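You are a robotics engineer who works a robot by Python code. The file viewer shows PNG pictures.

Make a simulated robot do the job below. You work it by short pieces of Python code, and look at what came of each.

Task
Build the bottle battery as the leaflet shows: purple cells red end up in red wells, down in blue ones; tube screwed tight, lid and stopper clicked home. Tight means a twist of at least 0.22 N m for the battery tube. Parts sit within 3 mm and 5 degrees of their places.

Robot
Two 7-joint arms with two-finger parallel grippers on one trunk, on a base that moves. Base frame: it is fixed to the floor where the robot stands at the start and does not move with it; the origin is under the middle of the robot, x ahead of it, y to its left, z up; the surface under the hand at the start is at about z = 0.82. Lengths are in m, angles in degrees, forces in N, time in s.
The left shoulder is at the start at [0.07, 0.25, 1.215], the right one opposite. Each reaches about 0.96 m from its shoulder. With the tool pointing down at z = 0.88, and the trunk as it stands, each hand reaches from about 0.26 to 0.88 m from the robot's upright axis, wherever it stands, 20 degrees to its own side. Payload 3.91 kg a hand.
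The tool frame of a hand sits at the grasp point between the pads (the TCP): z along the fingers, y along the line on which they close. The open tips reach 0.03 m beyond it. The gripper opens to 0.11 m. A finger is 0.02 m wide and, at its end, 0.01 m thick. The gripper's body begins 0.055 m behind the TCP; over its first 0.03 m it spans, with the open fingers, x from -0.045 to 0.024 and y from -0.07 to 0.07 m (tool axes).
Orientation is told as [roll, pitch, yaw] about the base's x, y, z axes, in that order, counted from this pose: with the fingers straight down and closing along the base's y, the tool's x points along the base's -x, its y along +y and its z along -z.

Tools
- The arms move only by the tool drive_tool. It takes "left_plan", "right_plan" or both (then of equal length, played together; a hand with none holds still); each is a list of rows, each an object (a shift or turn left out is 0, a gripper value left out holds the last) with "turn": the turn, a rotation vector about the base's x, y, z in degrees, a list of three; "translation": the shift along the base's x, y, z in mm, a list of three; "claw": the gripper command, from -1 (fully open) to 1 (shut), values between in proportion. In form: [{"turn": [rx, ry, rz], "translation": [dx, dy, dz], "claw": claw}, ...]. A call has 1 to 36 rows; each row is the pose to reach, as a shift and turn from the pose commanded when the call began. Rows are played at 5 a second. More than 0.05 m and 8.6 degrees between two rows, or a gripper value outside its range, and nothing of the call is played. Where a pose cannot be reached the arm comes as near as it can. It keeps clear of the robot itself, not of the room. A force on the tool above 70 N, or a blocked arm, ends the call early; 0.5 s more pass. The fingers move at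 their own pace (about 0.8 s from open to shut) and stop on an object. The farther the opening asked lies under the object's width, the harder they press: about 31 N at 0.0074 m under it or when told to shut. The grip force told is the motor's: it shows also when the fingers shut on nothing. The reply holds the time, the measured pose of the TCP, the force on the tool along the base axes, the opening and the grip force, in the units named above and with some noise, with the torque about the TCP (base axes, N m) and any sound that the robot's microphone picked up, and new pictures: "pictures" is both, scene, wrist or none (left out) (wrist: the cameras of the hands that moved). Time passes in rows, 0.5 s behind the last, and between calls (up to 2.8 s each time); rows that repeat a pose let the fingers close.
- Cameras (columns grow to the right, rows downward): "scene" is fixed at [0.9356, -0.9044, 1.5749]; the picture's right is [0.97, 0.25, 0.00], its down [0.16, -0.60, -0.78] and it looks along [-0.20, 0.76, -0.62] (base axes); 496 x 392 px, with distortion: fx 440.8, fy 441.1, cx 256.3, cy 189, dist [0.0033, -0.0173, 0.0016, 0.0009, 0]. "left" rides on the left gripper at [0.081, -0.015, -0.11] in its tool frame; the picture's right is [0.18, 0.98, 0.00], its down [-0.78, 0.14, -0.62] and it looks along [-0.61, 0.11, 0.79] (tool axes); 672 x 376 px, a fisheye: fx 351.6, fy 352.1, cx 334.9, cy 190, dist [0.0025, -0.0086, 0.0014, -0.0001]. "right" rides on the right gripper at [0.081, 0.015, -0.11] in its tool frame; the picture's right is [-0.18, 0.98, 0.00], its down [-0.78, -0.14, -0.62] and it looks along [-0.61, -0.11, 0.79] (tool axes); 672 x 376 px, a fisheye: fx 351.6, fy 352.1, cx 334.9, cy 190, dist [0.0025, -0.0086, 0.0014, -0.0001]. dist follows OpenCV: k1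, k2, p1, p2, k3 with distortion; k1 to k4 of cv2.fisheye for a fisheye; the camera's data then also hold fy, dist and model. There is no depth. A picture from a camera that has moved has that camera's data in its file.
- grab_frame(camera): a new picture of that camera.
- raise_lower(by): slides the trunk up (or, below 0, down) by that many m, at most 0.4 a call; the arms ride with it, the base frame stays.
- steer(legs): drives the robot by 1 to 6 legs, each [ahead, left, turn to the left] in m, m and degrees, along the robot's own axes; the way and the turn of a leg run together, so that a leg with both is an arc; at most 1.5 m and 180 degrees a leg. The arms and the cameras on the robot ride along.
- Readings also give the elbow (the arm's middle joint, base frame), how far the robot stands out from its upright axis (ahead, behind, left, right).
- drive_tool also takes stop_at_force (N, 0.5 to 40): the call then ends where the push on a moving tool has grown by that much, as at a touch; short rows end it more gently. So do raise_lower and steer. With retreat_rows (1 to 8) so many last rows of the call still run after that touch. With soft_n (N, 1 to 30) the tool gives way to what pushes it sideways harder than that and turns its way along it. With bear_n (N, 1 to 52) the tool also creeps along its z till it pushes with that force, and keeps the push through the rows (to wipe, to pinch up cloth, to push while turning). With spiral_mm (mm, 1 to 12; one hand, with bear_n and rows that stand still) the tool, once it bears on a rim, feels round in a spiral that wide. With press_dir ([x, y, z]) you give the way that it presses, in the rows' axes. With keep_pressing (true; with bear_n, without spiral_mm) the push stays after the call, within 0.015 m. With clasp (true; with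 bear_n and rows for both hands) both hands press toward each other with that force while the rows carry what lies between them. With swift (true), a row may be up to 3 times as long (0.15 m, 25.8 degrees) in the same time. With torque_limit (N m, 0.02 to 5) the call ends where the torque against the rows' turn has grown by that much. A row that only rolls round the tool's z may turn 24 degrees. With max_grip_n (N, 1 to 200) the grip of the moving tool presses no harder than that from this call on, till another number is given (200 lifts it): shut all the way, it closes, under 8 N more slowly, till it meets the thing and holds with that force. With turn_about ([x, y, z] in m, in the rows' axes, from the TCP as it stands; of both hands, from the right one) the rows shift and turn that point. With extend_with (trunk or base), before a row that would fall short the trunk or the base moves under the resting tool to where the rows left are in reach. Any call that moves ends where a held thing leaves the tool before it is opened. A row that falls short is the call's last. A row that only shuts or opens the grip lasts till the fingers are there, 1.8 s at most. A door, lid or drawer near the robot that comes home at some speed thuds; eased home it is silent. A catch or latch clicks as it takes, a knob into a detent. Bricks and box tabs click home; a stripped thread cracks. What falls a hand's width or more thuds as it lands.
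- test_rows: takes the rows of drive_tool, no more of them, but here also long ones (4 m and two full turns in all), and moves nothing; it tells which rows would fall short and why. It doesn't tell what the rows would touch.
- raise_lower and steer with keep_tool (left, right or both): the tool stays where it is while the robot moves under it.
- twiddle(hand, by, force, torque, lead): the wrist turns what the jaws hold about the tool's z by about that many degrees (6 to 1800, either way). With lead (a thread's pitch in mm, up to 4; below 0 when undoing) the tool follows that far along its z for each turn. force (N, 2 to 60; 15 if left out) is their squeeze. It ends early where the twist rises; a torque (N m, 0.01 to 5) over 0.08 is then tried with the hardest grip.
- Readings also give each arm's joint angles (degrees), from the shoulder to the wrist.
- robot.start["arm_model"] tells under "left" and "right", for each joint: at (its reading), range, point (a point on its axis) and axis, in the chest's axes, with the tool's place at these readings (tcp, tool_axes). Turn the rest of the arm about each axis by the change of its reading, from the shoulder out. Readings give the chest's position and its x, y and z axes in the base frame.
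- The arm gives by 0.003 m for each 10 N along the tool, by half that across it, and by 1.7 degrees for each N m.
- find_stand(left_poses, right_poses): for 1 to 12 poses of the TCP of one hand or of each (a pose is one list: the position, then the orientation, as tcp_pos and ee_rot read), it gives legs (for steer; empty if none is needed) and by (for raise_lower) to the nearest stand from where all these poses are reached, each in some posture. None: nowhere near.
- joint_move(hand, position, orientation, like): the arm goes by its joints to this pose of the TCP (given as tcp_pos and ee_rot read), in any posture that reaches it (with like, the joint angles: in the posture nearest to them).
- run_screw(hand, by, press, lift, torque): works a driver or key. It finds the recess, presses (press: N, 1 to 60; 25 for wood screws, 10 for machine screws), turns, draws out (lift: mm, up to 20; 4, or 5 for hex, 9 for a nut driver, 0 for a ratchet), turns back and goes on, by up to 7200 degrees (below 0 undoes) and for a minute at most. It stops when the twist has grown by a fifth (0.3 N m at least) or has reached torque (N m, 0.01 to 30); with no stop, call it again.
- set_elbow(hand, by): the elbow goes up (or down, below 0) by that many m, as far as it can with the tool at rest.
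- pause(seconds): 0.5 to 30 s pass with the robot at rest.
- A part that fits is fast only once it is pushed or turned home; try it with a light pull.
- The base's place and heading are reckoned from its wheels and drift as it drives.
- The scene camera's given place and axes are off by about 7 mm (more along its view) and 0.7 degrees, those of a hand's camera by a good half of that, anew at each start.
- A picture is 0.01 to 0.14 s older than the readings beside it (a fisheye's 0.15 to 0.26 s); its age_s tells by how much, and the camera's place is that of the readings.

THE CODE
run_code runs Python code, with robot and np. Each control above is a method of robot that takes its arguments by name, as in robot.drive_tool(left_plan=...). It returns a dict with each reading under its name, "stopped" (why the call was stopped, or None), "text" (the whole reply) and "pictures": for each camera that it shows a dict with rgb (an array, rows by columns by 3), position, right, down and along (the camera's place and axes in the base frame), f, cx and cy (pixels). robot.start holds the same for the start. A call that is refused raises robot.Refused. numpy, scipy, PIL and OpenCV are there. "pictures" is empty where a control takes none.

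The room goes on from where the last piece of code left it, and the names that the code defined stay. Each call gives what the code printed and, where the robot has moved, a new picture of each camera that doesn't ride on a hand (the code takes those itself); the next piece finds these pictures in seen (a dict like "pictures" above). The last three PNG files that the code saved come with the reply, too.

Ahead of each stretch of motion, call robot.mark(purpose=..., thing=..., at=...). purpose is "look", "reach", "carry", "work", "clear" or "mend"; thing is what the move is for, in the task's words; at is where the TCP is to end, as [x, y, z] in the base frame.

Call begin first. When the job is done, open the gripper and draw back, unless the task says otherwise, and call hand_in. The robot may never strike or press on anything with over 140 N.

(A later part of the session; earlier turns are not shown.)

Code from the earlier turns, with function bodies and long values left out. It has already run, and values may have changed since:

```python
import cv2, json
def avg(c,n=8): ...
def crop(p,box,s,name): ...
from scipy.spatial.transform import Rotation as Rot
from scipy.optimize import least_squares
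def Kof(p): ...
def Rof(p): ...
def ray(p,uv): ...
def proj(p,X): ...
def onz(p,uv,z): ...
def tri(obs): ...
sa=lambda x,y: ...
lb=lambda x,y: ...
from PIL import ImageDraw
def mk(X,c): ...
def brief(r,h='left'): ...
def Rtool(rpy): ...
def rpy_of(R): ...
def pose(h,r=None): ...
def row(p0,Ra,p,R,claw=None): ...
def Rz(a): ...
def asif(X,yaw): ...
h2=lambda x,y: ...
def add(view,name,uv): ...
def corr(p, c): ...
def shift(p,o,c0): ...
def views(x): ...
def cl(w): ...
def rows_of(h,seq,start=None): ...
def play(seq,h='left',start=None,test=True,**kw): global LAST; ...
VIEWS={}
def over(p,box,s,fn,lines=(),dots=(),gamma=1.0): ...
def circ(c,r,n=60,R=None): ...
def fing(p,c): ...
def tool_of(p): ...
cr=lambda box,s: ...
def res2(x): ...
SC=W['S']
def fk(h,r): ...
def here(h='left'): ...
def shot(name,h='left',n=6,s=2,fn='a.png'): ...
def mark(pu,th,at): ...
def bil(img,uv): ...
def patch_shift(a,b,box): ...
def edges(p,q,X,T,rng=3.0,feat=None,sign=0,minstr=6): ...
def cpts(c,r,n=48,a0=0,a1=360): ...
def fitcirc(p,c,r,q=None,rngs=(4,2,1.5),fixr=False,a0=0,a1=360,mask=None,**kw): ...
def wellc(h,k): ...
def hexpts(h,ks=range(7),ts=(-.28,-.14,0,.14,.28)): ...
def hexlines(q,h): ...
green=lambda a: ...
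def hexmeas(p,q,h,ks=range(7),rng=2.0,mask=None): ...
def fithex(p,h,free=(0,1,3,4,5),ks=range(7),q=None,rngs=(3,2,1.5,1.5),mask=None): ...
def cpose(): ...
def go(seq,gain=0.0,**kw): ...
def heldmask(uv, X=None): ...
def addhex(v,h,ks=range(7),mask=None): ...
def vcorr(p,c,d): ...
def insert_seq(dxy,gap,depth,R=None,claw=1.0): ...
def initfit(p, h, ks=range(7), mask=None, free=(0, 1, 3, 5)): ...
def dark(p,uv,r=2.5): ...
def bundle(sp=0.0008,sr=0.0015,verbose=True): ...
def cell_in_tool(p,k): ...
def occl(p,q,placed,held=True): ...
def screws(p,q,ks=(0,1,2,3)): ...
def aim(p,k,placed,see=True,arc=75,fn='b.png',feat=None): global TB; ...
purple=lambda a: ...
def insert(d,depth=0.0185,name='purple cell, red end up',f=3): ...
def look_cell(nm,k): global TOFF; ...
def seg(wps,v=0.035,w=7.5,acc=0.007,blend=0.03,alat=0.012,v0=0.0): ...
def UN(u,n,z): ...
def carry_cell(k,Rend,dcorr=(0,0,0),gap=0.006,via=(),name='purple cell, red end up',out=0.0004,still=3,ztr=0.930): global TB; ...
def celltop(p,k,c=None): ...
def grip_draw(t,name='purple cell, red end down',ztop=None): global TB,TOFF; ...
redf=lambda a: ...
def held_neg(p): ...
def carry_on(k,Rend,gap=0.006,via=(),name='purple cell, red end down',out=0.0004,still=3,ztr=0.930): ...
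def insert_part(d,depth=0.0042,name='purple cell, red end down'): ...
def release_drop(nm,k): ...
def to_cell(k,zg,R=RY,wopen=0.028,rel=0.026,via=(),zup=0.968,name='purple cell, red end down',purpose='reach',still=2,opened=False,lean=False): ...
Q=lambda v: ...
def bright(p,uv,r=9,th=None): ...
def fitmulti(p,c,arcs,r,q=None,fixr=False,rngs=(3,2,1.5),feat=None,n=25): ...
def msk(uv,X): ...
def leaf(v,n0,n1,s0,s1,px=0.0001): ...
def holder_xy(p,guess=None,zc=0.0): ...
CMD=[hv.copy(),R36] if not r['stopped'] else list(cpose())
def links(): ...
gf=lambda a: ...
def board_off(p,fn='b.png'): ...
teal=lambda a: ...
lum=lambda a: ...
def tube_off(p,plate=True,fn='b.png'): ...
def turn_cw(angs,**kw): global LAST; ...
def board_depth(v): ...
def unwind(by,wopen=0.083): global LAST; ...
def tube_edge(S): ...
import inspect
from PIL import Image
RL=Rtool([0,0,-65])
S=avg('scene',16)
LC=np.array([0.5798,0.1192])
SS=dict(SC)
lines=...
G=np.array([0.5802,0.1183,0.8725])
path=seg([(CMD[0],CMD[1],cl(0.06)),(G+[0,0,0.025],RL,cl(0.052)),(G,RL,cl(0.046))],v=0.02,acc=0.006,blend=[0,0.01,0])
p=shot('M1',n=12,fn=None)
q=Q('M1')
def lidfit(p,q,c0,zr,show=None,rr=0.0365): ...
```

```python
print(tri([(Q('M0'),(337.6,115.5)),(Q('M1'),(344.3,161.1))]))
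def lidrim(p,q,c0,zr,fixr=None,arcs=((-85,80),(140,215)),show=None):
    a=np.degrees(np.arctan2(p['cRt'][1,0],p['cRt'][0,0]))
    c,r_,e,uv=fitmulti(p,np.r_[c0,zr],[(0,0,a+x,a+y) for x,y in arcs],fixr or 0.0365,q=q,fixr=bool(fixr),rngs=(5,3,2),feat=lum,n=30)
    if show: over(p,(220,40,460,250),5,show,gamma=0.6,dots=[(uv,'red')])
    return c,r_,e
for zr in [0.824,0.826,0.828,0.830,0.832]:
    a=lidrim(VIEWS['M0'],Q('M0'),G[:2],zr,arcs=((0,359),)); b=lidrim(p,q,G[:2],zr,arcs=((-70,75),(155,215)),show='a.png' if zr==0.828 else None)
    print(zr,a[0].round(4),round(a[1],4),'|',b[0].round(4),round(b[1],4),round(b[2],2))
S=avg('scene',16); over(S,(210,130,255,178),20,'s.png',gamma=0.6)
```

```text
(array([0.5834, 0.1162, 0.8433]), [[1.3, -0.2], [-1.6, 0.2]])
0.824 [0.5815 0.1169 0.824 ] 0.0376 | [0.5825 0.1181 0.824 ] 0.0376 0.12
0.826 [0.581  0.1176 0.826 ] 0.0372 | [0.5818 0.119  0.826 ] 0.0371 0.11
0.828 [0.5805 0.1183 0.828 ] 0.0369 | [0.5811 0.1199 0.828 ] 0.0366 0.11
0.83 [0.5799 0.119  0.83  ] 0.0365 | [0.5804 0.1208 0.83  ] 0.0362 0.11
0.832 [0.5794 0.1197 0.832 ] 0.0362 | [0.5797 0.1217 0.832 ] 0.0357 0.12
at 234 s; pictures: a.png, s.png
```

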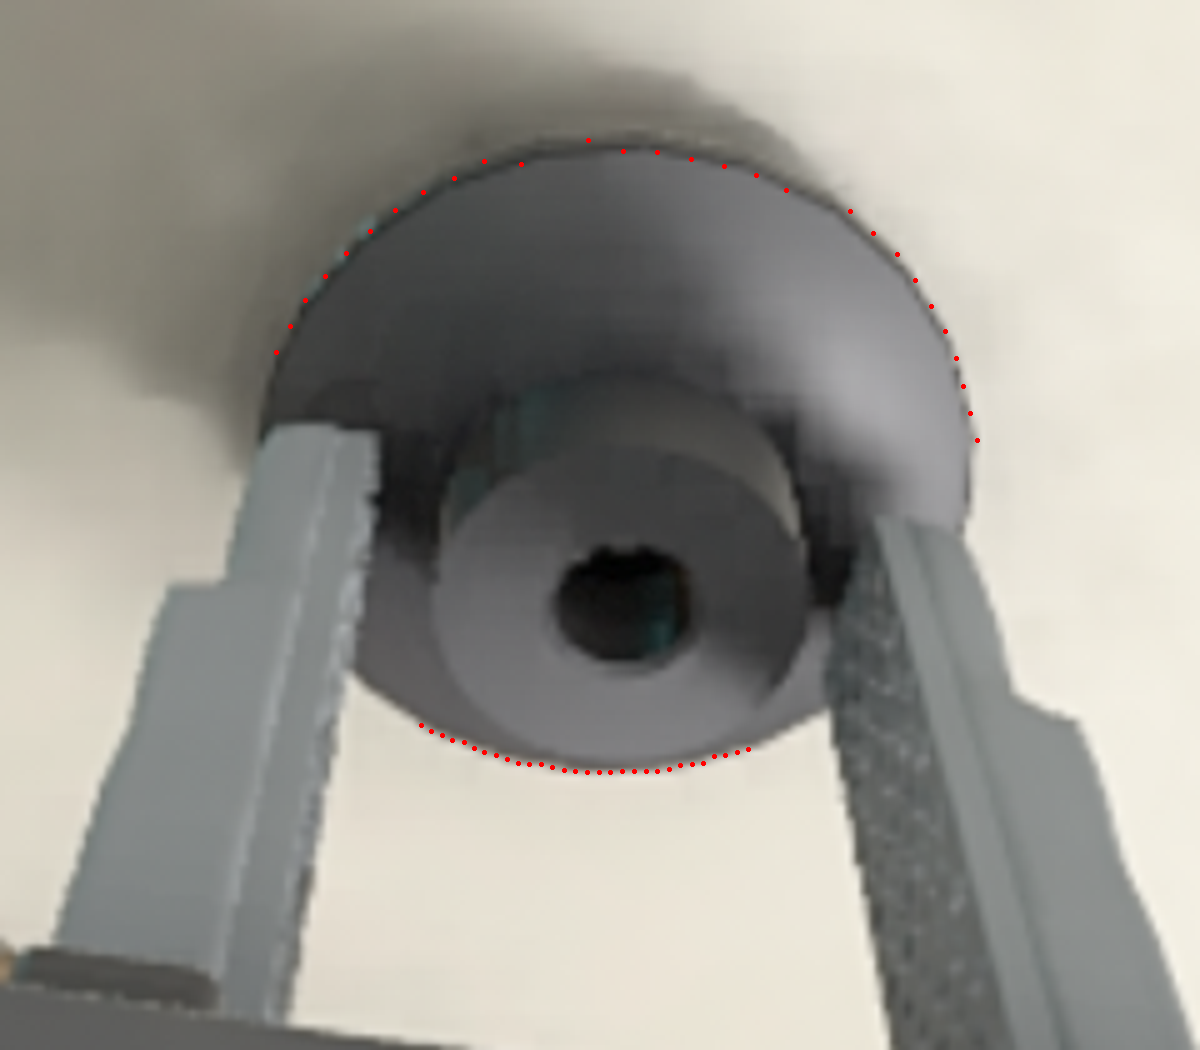

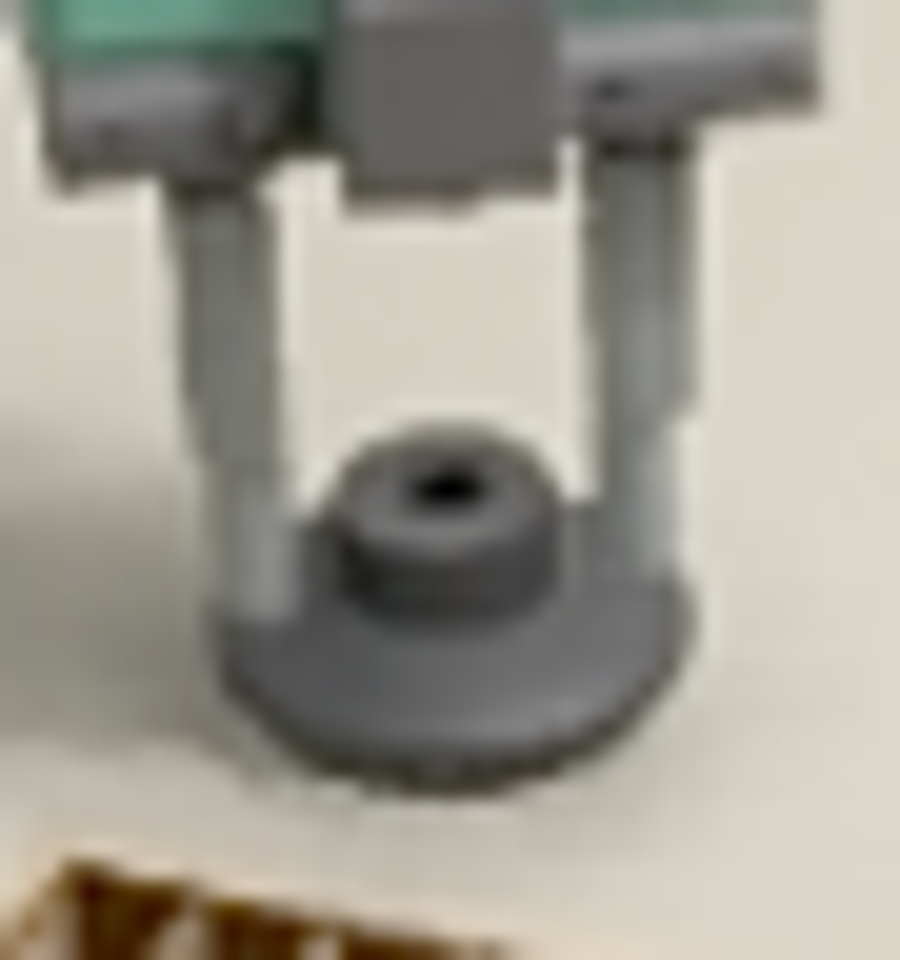

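```python
d=CMD[1]@np.array([1.5,0,0])/1000; d[2]=0
mark('reach','lid',CMD[0]+d)
r=go([(CMD[0]+d,CMD[1],cl(0.039)),(CMD[0]+d,CMD[1],cl(0.036)),(CMD[0]+d,CMD[1],1.0)])
p=shot('M2',n=12,fn=None); q=Q('M2')
b=lidrim(p,q,G[:2],0.829,arcs=((-70,75),(160,210)),show='a.png'); print(b, (p['cRt'].T@(b[0]-p['ctcp'])*1000).round(1))
```

```text
3 rows; err mm [-0.9  1.7 -1.4]
t 234.3 stop None | left [0.5787, 0.1214, 0.8711] [0.0, -0.2, -65.6] F [-0.6, -0.1, -0.3] M [0.0, 0.0, -0.01] open 0.0325 grip 31.2 q [25.2, 72.2, -68.6, 98.8, 62.3, -53.1, -12.2] elb [0.3878, 0.3433, 1.2912]
   >> left joints allow a turn about the tool's z of: [160.0, -190.0]
   >> stops so far: 1
  C err mm [ 0.5  0.4 -0.1] deg [-0.31 -0.04 -0.42]
M2 cam-derived [0.58   0.1201 0.8724] [ -0.09  -0.3  -65.41] reading [0.5787 0.1214 0.8711]
(array([0.5802, 0.12  , 0.829 ]), np.float64(0.037003823971743725), 0.2055585451632945) [ 0.1  0.2 43.4]
at 234 s; pictures: scene, a.png
```

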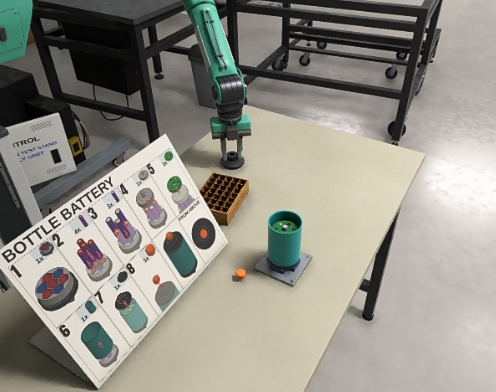

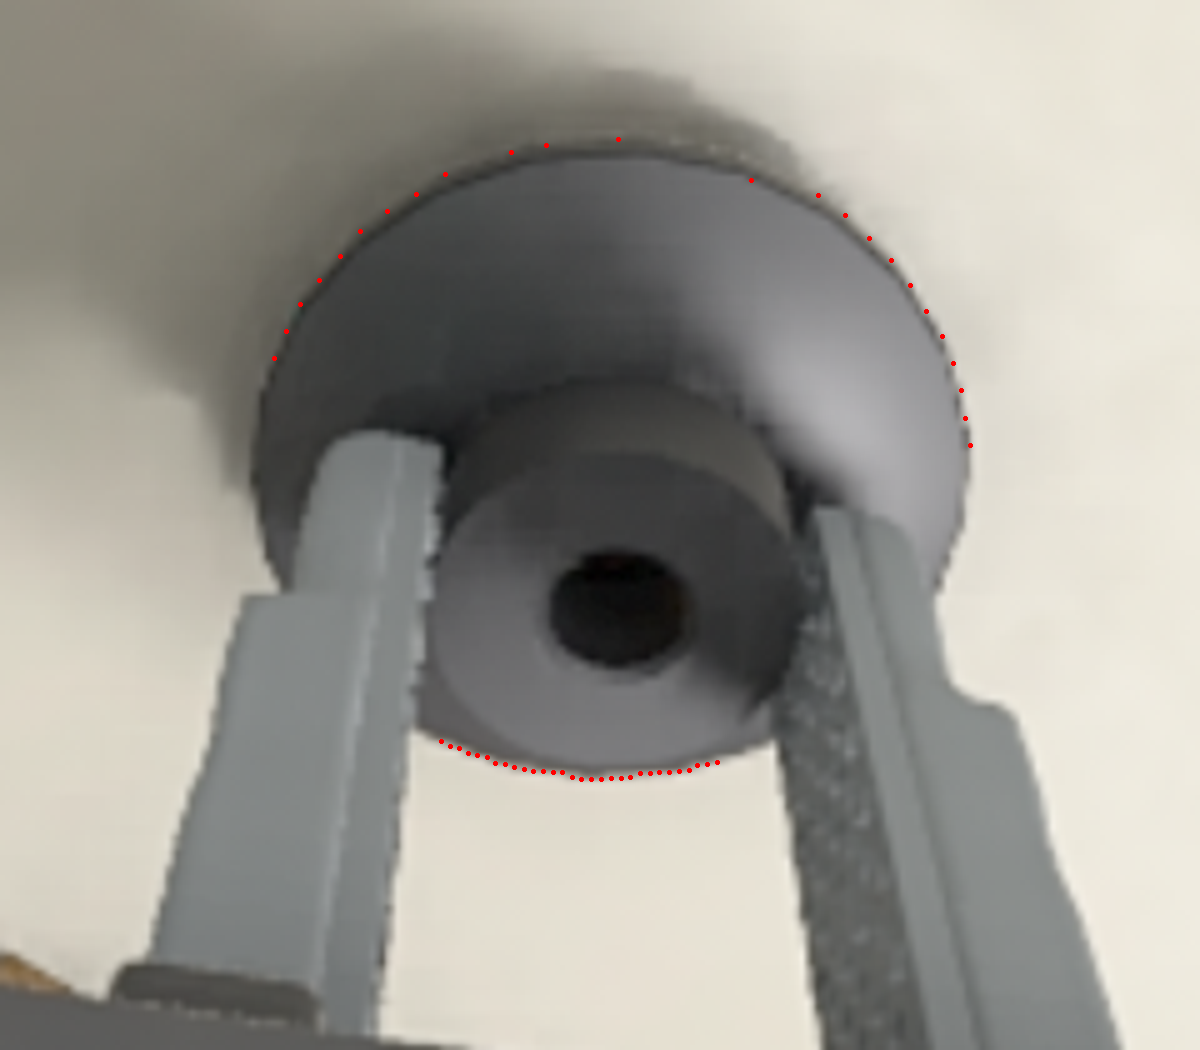

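```python
p0=CMD[0].copy(); R0=CMD[1].copy()
hov=np.array([0.8103,-0.2365,1.018]); RH=Rtool([0,0,-70])
mark('carry','lid',hov)
path=seg([(p0,R0,1.0),(p0+[0.004,-0.006,0.085],R0,1.0),(np.array([0.735,-0.12,1.035]),RH,1.0),(hov+[0,0,0.012],RH,1.0),(hov,RH,1.0)],v=0.04,acc=0.007,blend=[0,0.045,0.06,0.011,0])
for s_ in path: print(s_[0].round(3),round(np.hypot(*(s_[0][:2]-hov[:2])),3),round(s_[0][2]-0.0515,3))
r=go(path+[path[-1]]*3)
p=shot('M3',n=12,fn='a.png'); q=Q('M3')
S=avg('scene',16); over(S,(250,170,330,290),8,'s.png',gamma=0.7)
```

```text
[0.58  0.119 0.876] 0.424 0.824
[0.58  0.119 0.886] 0.423 0.834
[0.581 0.118 0.902] 0.422 0.851
[0.583 0.115 0.925] 0.419 0.874
[0.588 0.106 0.948] 0.408 0.897
[0.599 0.09  0.964] 0.388 0.913
[0.615 0.065 0.974] 0.359 0.922
[0.635 0.035 0.984] 0.323 0.932
[0.655 0.003 0.994] 0.286 0.943
[ 0.675 -0.028  1.004] 0.248 0.953
[ 0.696 -0.059  1.015] 0.211 0.963
[ 0.716 -0.091  1.025] 0.174 0.973
[ 0.737 -0.123  1.031] 0.135 0.979
[ 0.757 -0.155  1.033] 0.097 0.982
[ 0.775 -0.183  1.032] 0.064 0.981
[ 0.79  -0.205  1.031] 0.038 0.98
[ 0.801 -0.222  1.031] 0.018 0.979
[ 0.808 -0.233  1.029] 0.005 0.977
[ 0.81  -0.236  1.021] 0.0 0.97
[ 0.81  -0.236  1.018] 0.0 0.966
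23 rows; err mm [ 0.   1.5 -2.1]
t 239.6 stop None | left [0.8103, -0.235, 1.0159] [0.3, -0.3, -70.5] F [-0.3, 0.1, -1.5] M [0.01, -0.02, -0.03] open 0.0325 grip 31.3 q [61.8, 24.3, -65.4, 57.3, 62.0, -85.2, -20.8] elb [0.5521, 0.0372, 1.2465]
   >> left joints allow a turn about the tool's z of: [150.0, -230.0]
   >> stops so far: 1
  C err mm [0.7 1.9 0.1] deg [-0.29 -0.28 -0.53]
M3 cam-derived [ 0.811  -0.2346  1.0181] [  0.17  -0.37 -70.53] reading [ 0.8103 -0.235   1.0159]
at 240 s; pictures: scene, a.png, s.png
```

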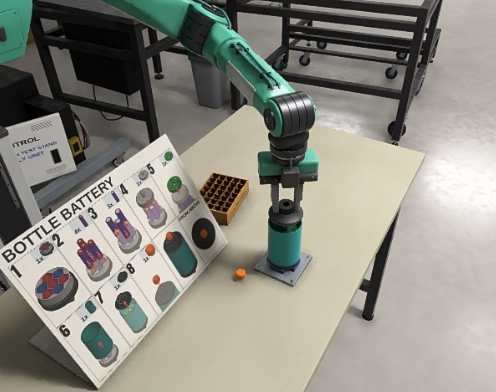

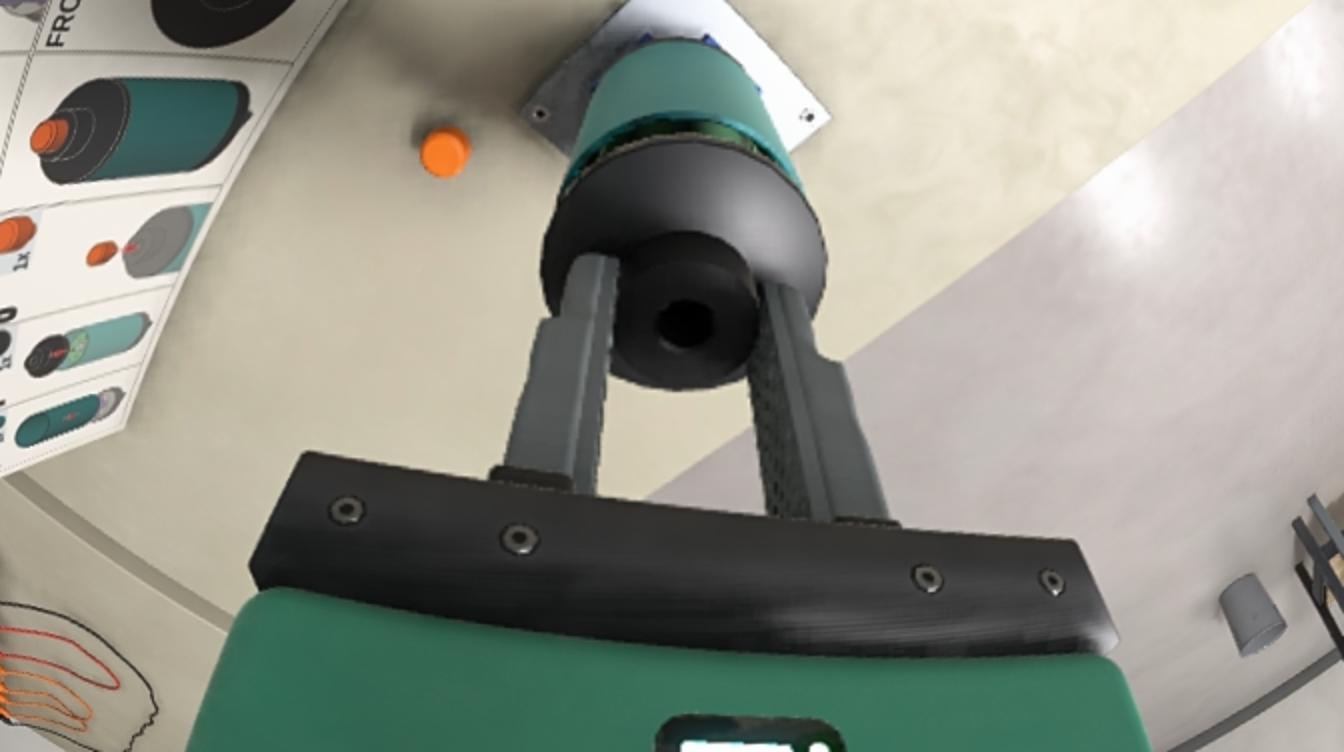

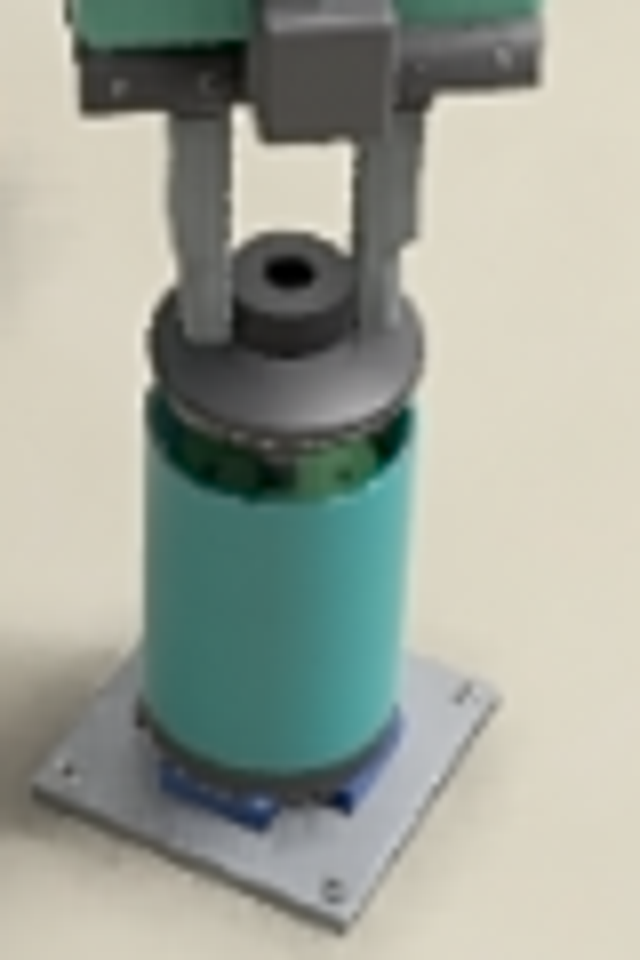

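```python
a=np.degrees(np.arctan2(p['cRt'][1,0],p['cRt'][0,0]))
zl=p['ctcp'][2]-0.0434
cl_,rl,e,uvl=fitmulti(p,np.r_[p['ctcp'][:2],zl],[(0,0,a-95,a-62),(0,0,a+50,a+85),(0,0,a+160,a+210)],0.0365,q=q,rngs=(4,3,2),feat=lum,n=20)
print('lid',cl_,rl,e,(p['cRt'].T@(cl_-p['ctcp'])*1000).round(1))
for zt in [0.9495,0.9505,0.9515]:
    ct,rt,e,uvt=fitmulti(p,[0.8105,-0.2365,zt],[(0,0,a-62,a+55)],0.0363,q=q,fixr=True,rngs=(3,2,1.5),feat=redf,n=40)
    print('tube',ct,rt,e)
print('holder',holder_xy(p) if False else '')
over(p,(255,10,430,205),6,'a.png',gamma=0.6,dots=[(uvl,'red'),(uvt,'yellow')],lines=[(proj(q,circ(cl_,rl)),'orange')])
over(p,(265,40,420,120),8,'b.png',gamma=0.6)
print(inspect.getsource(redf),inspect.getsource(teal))
```

```text
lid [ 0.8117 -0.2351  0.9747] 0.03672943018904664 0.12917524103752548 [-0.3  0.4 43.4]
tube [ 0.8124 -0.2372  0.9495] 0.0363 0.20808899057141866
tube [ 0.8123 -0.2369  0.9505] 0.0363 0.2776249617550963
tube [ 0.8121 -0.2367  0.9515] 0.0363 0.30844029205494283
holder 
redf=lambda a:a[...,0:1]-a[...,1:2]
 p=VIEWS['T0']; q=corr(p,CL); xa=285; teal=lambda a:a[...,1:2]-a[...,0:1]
at 240 s; pictures: a.png, b.png
```

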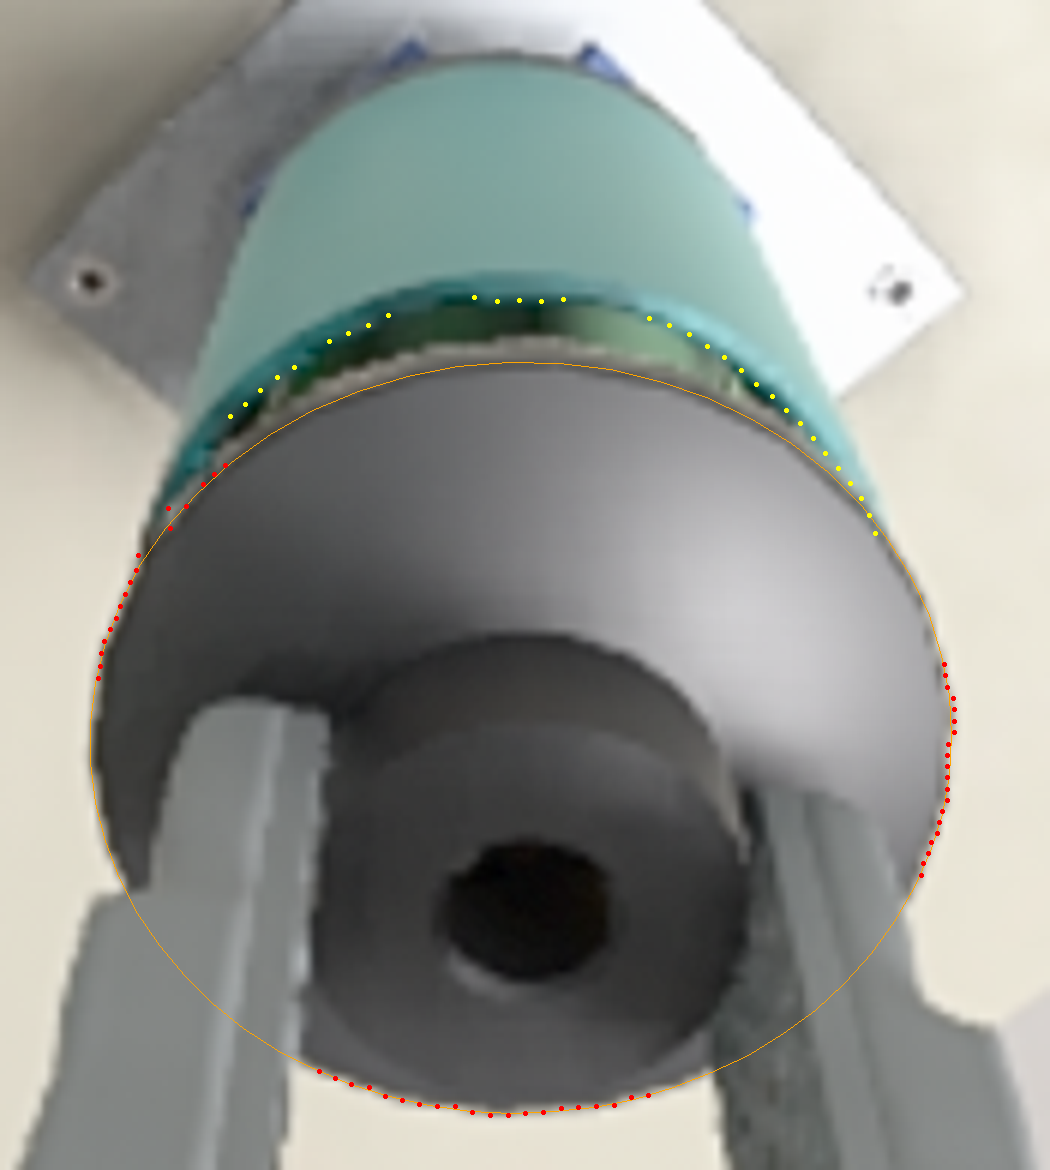

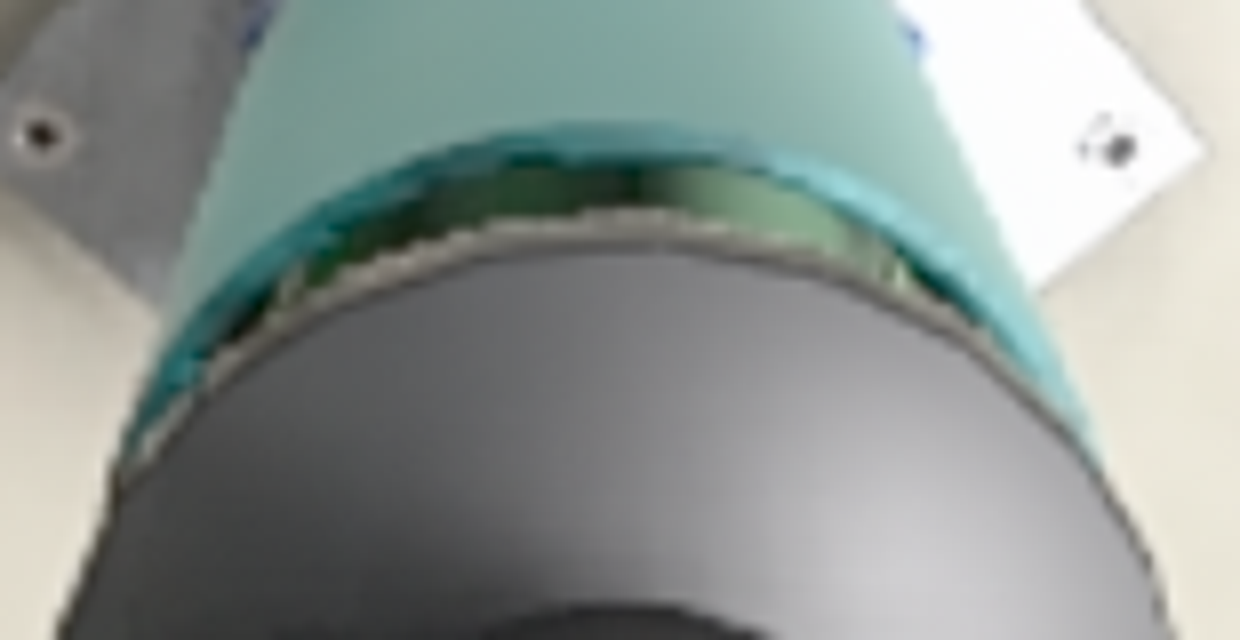

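```python
def unwrap(p,q,c,r0,r1,a0,a1,fn=None,dr=0.00005,da=0.15,gamma=0.6,marks=()):
    rr,aa=np.meshgrid(np.arange(r1,r0,-dr),np.radians(np.arange(a0,a1,da)),indexing='ij')
    X=np.array(c)+np.stack([rr*np.cos(aa),rr*np.sin(aa),0*rr],-1)
    uv=proj(q,X.reshape(-1,3)).reshape(*rr.shape,2).astype(np.float32)
    im=cv2.remap(p['f64'].astype(np.float32),uv[...,0],uv[...,1],cv2.INTER_CUBIC)
    I=Image.fromarray((np.clip(im/255,0,1)**gamma*255).astype(np.uint8)); d=ImageDraw.Draw(I)
    for m_ in marks: y=(r1-m_)/dr; d.line([(0,y),(I.width,y)],fill='red')
    if fn: I.save(fn)
    return I
ci,ri,e,uvi=fitmulti(p,[0.8108,-0.2345,0.9505],[(0,0,a-40,a+35)],0.0338,q=q,fixr=True,rngs=(2,1.5,1.5),feat=lambda x:x[...,2:3],n=40); print('inner',ci,e)
co,ro,e,uvo=fitmulti(p,[0.8108,-0.2345,0.9505],[(0,0,a-55,a+50)],0.0363,q=q,fixr=True,rngs=(2,1.5,1.5),feat=lambda x:x[...,0:1],n=40); print('outer',co,e)
over(p,(265,40,420,120),8,'b.png',gamma=0.6,dots=[(uvi,'red'),(uvo,'yellow')])
unwrap(p,q,co,0.025,0.045,a-80,a+80,'u.png',marks=(0.0363,0.0338))
# same inner edge in the gripped view for the inner radius
pk=VIEWS['K3']; print(fitcirc(pk,[0.8111,-0.2373,0.9505],0.0338,rngs=(2,1.5),feat=lambda x:x[...,2:3],a0=a-90,a1=a+90)[:3])
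print('holder',holder_xy(p))
```

```text
inner [ 0.8113 -0.2338  0.9505] 0.25184201284897056
outer [ 0.8114 -0.2344  0.9505] 0.09468933196093293
(array([ 0.8108, -0.2364,  0.9505]), np.float64(0.03335904004097944), 0.09364071272441668)
Traceback (most recent call last):
  File "code61", line 5, in holder_xy
    c,r_,e,_=fitcirc(p,[*(HW[:3]+o)[:2],0.8525],0.0330,a0=xv-55,a1=xv+55,rngs=(2,1.5),fixr=True)
             ~~~~~~~^^^^^^^^^^^^^^^^^^^^^^^^^^^^^^^^^^^^^^^^^^^^^^^^^^^^^^^^^^^^^^^^^^^^^^^^^^^^
  File "code18", line 22, in fitcirc
    Y=onz(q,uv[ok],c[2])
  File "code3", line 26, in onz
    d=ray(p,uv); d=np.atleast_2d(d); X=p['position']+d*((z-p['position'][2])/d[:,2])[:,None]
  File "code3", line 12, in ray
    n=n.reshape(-1,2); d=np.c_[n,np.ones(len(n))]@Rof(p).T
      ^^^^^^^^^
AttributeError: 'NoneType' object has no attribute 'reshape'
at 240 s; pictures: b.png, u.png
```

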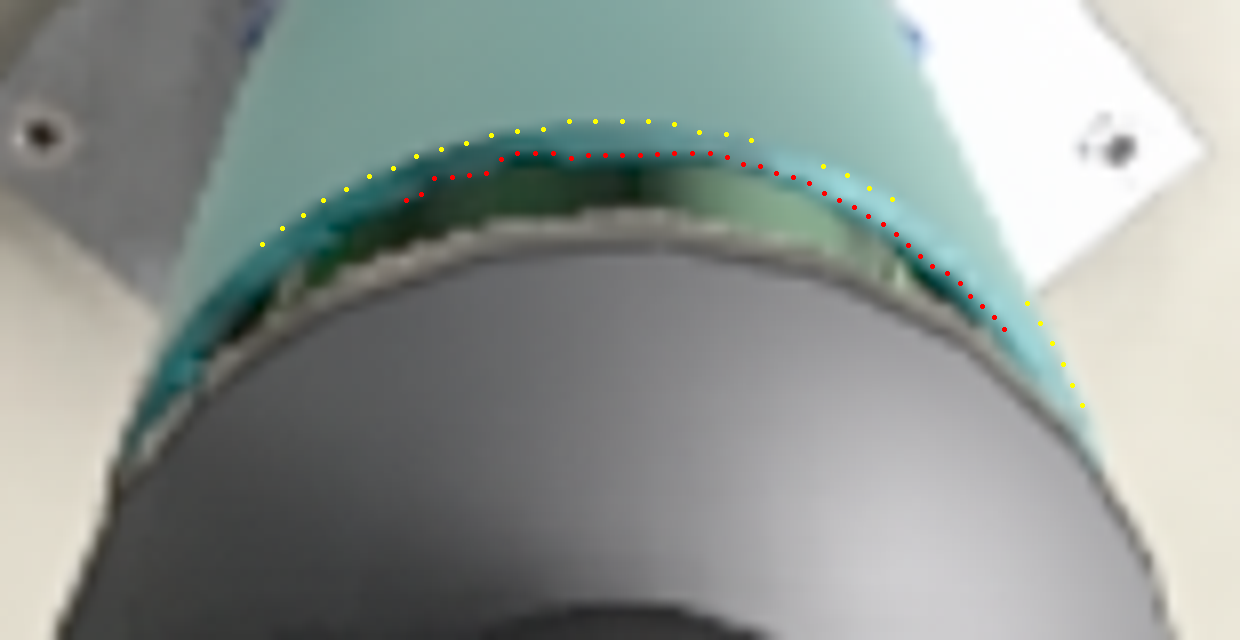

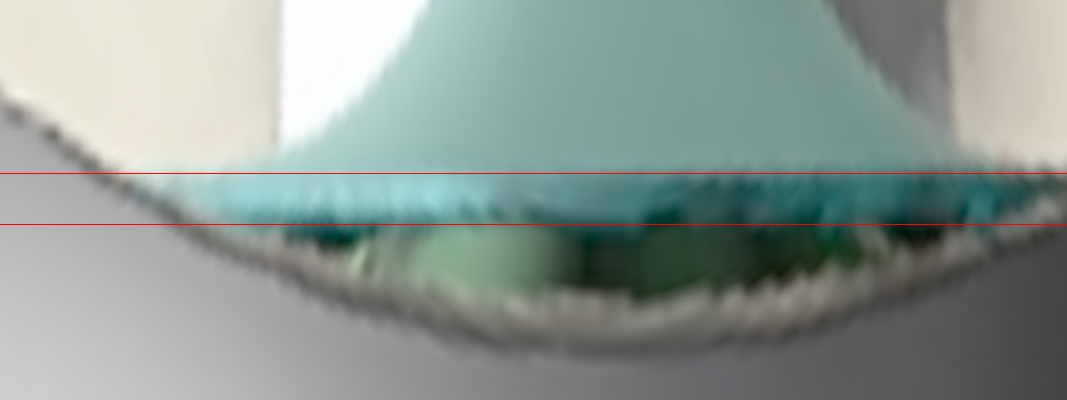

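```python
p0=CMD[0].copy(); d=np.array([-0.5,0.4,0])/1000
dz=np.cumsum([2.5,4,3.5,2.5,2,1.5,1.5,1.5,1.2,1.2,1.2,1.2,1.2])/1000
mark('carry','lid',p0+d-[0,0,0.021])
r=go([(p0+d*min(1,(i+1)/2)-[0,0,z],CMD[1],1.0) for i,z in enumerate(dz)],stop_at_force=4)
p=shot('M4',n=12,fn=None); q=Q('M4'); over(p,(255,10,430,205),6,'a.png',gamma=0.6)
S=avg('scene',16); over(S,(250,170,330,290),8,'s.png',gamma=0.7)
```

```text
13 rows; err mm [-0.7 -1.2  7.7]
t 242.0 stop stopped in row 9 (left hand): the force on the tool changed by as much as was asked; the commanded pose now lies on the row's line, as far along as the tool got | left [0.8091, -0.2373, 1.0007] [0.3, -0.4, -70.5] F [1.8, -1.6, 0.2] M [-0.08, -0.05, -0.03] open 0.0325 grip 30.9 q [60.8, 23.6, -65.5, 55.8, 61.4, -83.7, -21.4] elb [0.5492, 0.0386, 1.2386]
   >> left joints allow a turn about the tool's z of: [150.0, -230.0]
   >> stops so far: 1
   >> stopped in row 9 (left hand): the force on the tool changed by as much as was asked; the commanded pose now lies on the row's line, as far along as the tool got
M4 cam-derived [ 0.8098 -0.2354  1.0007] [  0.18  -0.37 -70.51] reading [ 0.8091 -0.2373  1.0007]
at 242 s; pictures: scene, a.png, s.png
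```

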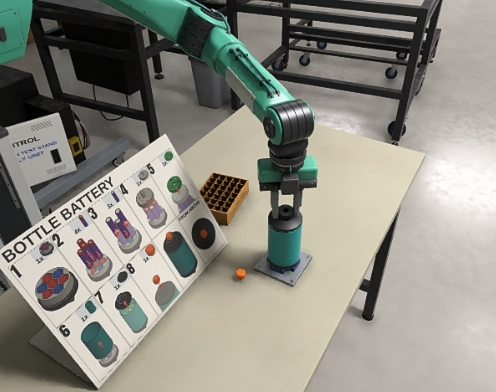

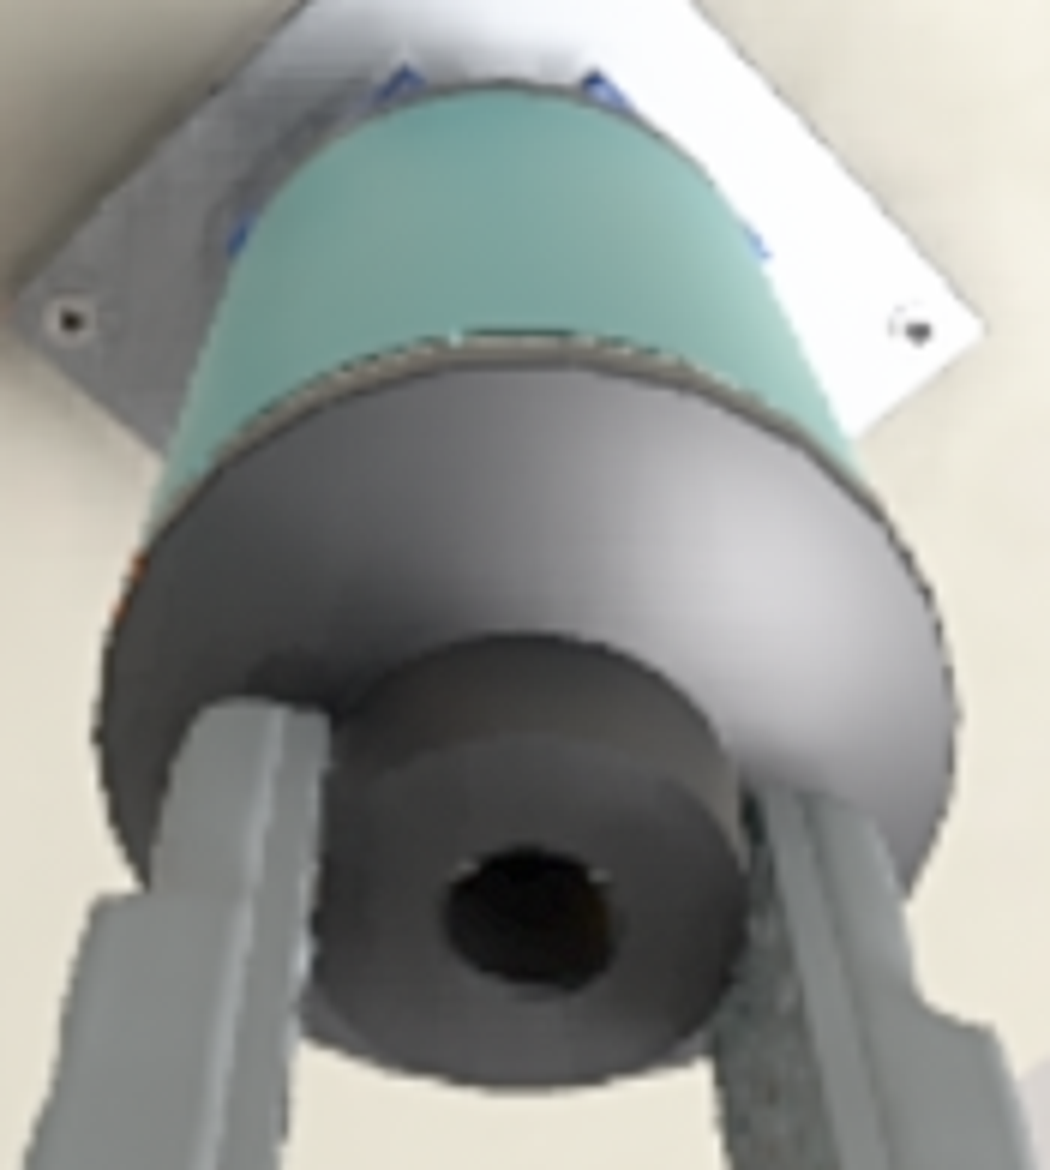

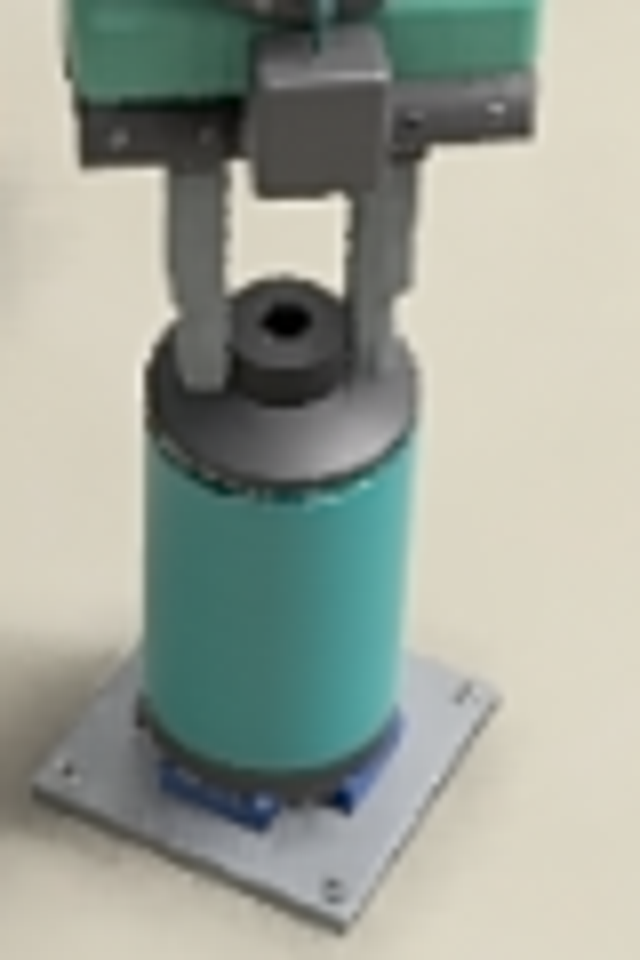

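```python
def lidpose(k,show=None):
    p=VIEWS[k]; q=Q(k); R=p['cRt']; t=p['ctcp']
    feats=[(0.0434,0.0366,[(-95,-62),(-50,40),(50,85)]),(0.0335,0.0171,[(-40,35)]),(0.0203,0.0171,[(-40,35),(165,205)]),(0.0203,0.0068,[(-90,90)])]
    x=np.zeros(5)
    def model(x,dz,r,a0,a1,n=14):
        a=np.radians(np.linspace(a0,a1,n)); X=np.c_[r*np.cos(a),-r*np.sin(a),0*a+dz-0.025]; T=np.c_[-np.sin(a),-np.cos(a),0*a]
        Rr=Rot.from_rotvec([x[3],x[4],0]).as_matrix()
        return (X@Rr.T+[x[0],x[1],x[2]+0.025])@R.T+t, T@Rr.T@R.T
    for rng in (2.5,1.8,1.5):
        obs=[]
        for dz,r_,arcs in feats:
            for a0,a1 in arcs:
                X,T=model(x,dz,r_,a0,a1); uv,nn,ok=edges(p,q,X,T,rng,feat=lum,minstr=3); obs.append((dz,r_,a0,a1,uv,nn,ok))
        f=lambda x:np.concatenate([(((proj(q,model(x,dz,r_,a0,a1)[0])-uv)*nn).sum(1))[ok] for dz,r_,a0,a1,uv,nn,ok in obs])
        s=least_squares(f,x,loss='cauchy',f_scale=.4,x_scale=[.001,.001,.001,.02,.02]); x=s.x
    print(k,'shift mm',(x[:3]*1000).round(2),'rot deg',np.degrees(x[3:]).round(2),'res',np.median(np.abs(s.fun)).round(2))
    if show: over(p,(255,50,430,205),6,show,gamma=0.5,dots=[(o[4][o[6]],'red') for o in obs if o[6].any()],lines=[(proj(q,model(x,dz,r_,0,360,80)[0]),'yellow') for dz,r_,_ in feats])
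    return x
lidpose('M2'); lidpose('M3','a.png'); lidpose('M4','b.png')
```

```text
M2 shift mm [ 0.47  0.51 -0.44] rot deg [0.23 0.55] res 0.34
M3 shift mm [0.22 0.06 1.14] rot deg [-0.92  2.41] res 0.36
M4 shift mm [ 0.68  0.49 -0.74] rot deg [0.17 3.5 ] res 0.37
at 242 s; pictures: a.png, b.png
```

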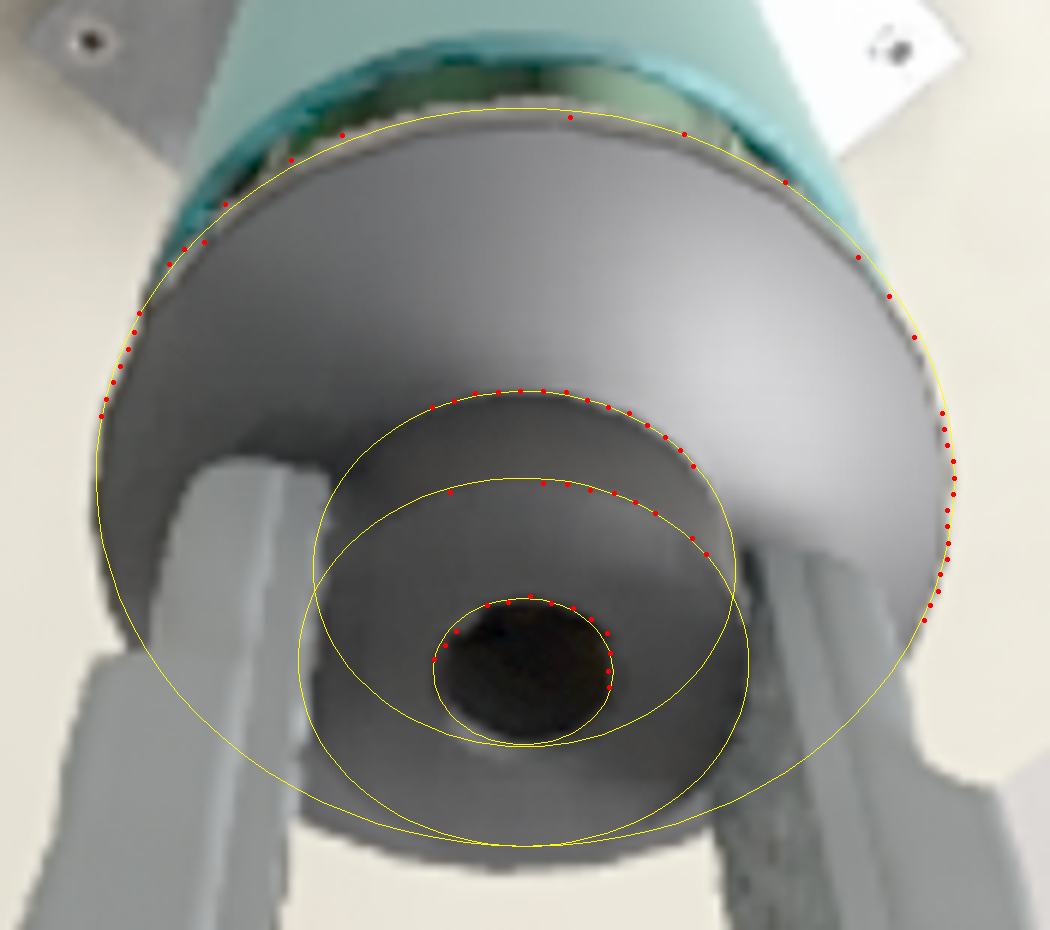

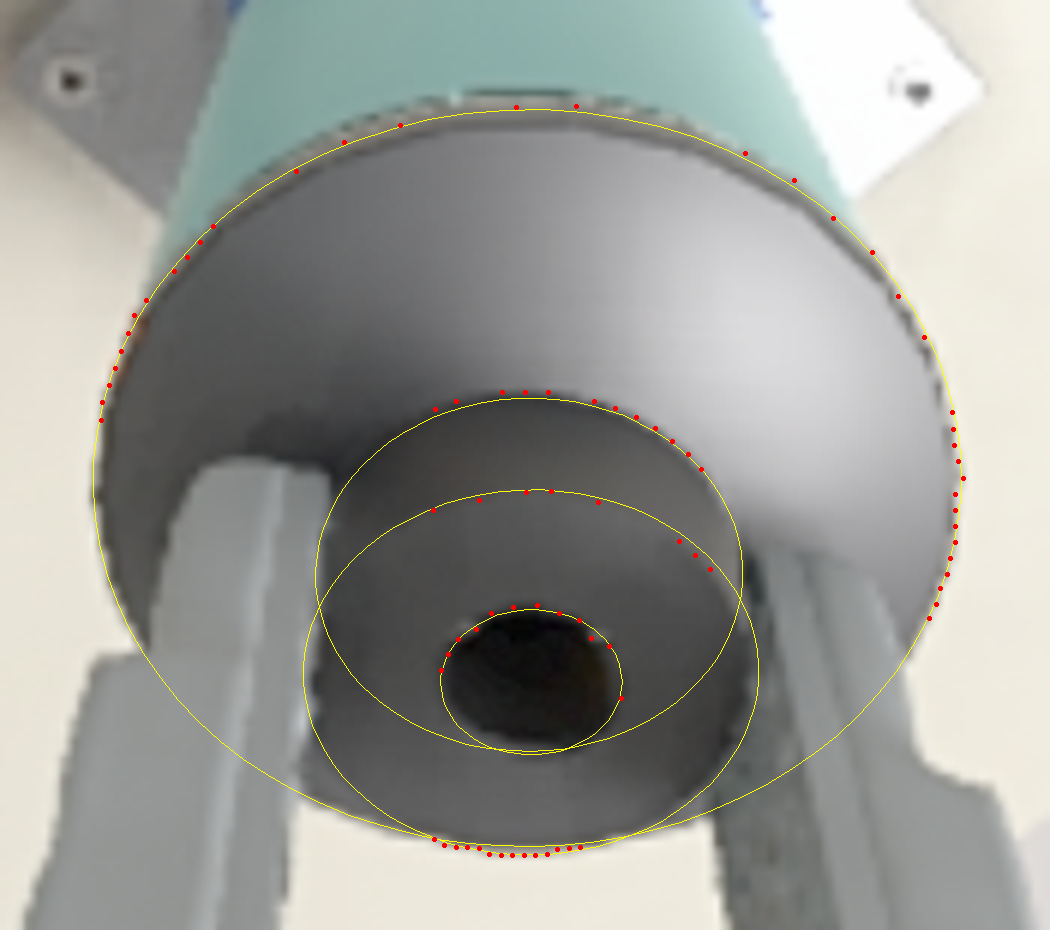

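```python
r=robot.pause(seconds=1.0); LAST=r; print('\n'.join(l for l in r['text'].split('\n') if l.startswith('left_')))
p=shot('M5',n=16,fn=None); q=Q('M5')
S=avg('scene',30); over(S,(262,200,310,240),22,'s.png',gamma=0.6)
tc=[0.8108,-0.2350,0.9505]
over(p,(260,50,425,130),8,'b.png',gamma=0.6,lines=[(proj(q,circ(tc,0.0363)),'red')])
# tube axis from its side silhouettes and its foot in this picture, and the same in M3
for k in ['M3','M5']:
    pp=VIEWS[k]; qq=Q(k)
    c,r_,e,uv=fitmulti(pp,[0.8108,-0.2350,0.8505],[(0,0,a-50,a+45)],0.0363,q=qq,fixr=True,rngs=(3,2,1.5),feat=teal,n=40); print(k,'foot',c,e)
    print(screws(pp,qq))
```

```text
left_tcp_pos: [0.8091, -0.2372, 1.0008]
left_ee_rot: [0.3, -0.4, -70.5]
left_contact_force: [1.2, -1.5, 1.1]
left_mean force: [0.62, -1.61, 0.84]
left_moment: [-0.05, 0.02, 0.02]
left_opening: 0.0325
left_finger_force: 31.1
left_joint angles: [60.8, 23.6, -65.5, 55.8, 61.4, -83.7, -21.4]
left_elbow: [0.5492, 0.0386, 1.2386]
M5 cam-derived [ 0.8098 -0.2353  1.0006] [  0.17  -0.35 -70.48] reading [ 0.8091 -0.2372  1.0008]
M3 foot [ 0.811  -0.2349  0.8505] 0.05091695983761718
{1: (array([404.593 ,  58.2088]), array([1.1, 2.1])), 2: (array([269.7417,  56.4404]), array([1. , 1.7])), 3: (array([331.2475, 117.8557]), array([-2. , -2.2]))}
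M5 foot [ 0.81   -0.2362  0.8505] 0.048954577815639444
{1: (array([407.6194,  65.2508]), array([0. , 0.4])), 2: (array([266.3202,  63.2671]), array([0.2, 0.3])), 3: (array([331.7748, 117.7372]), array([-6.9,  5.2]))}
at 243 s; pictures: scene, s.png, b.png
```

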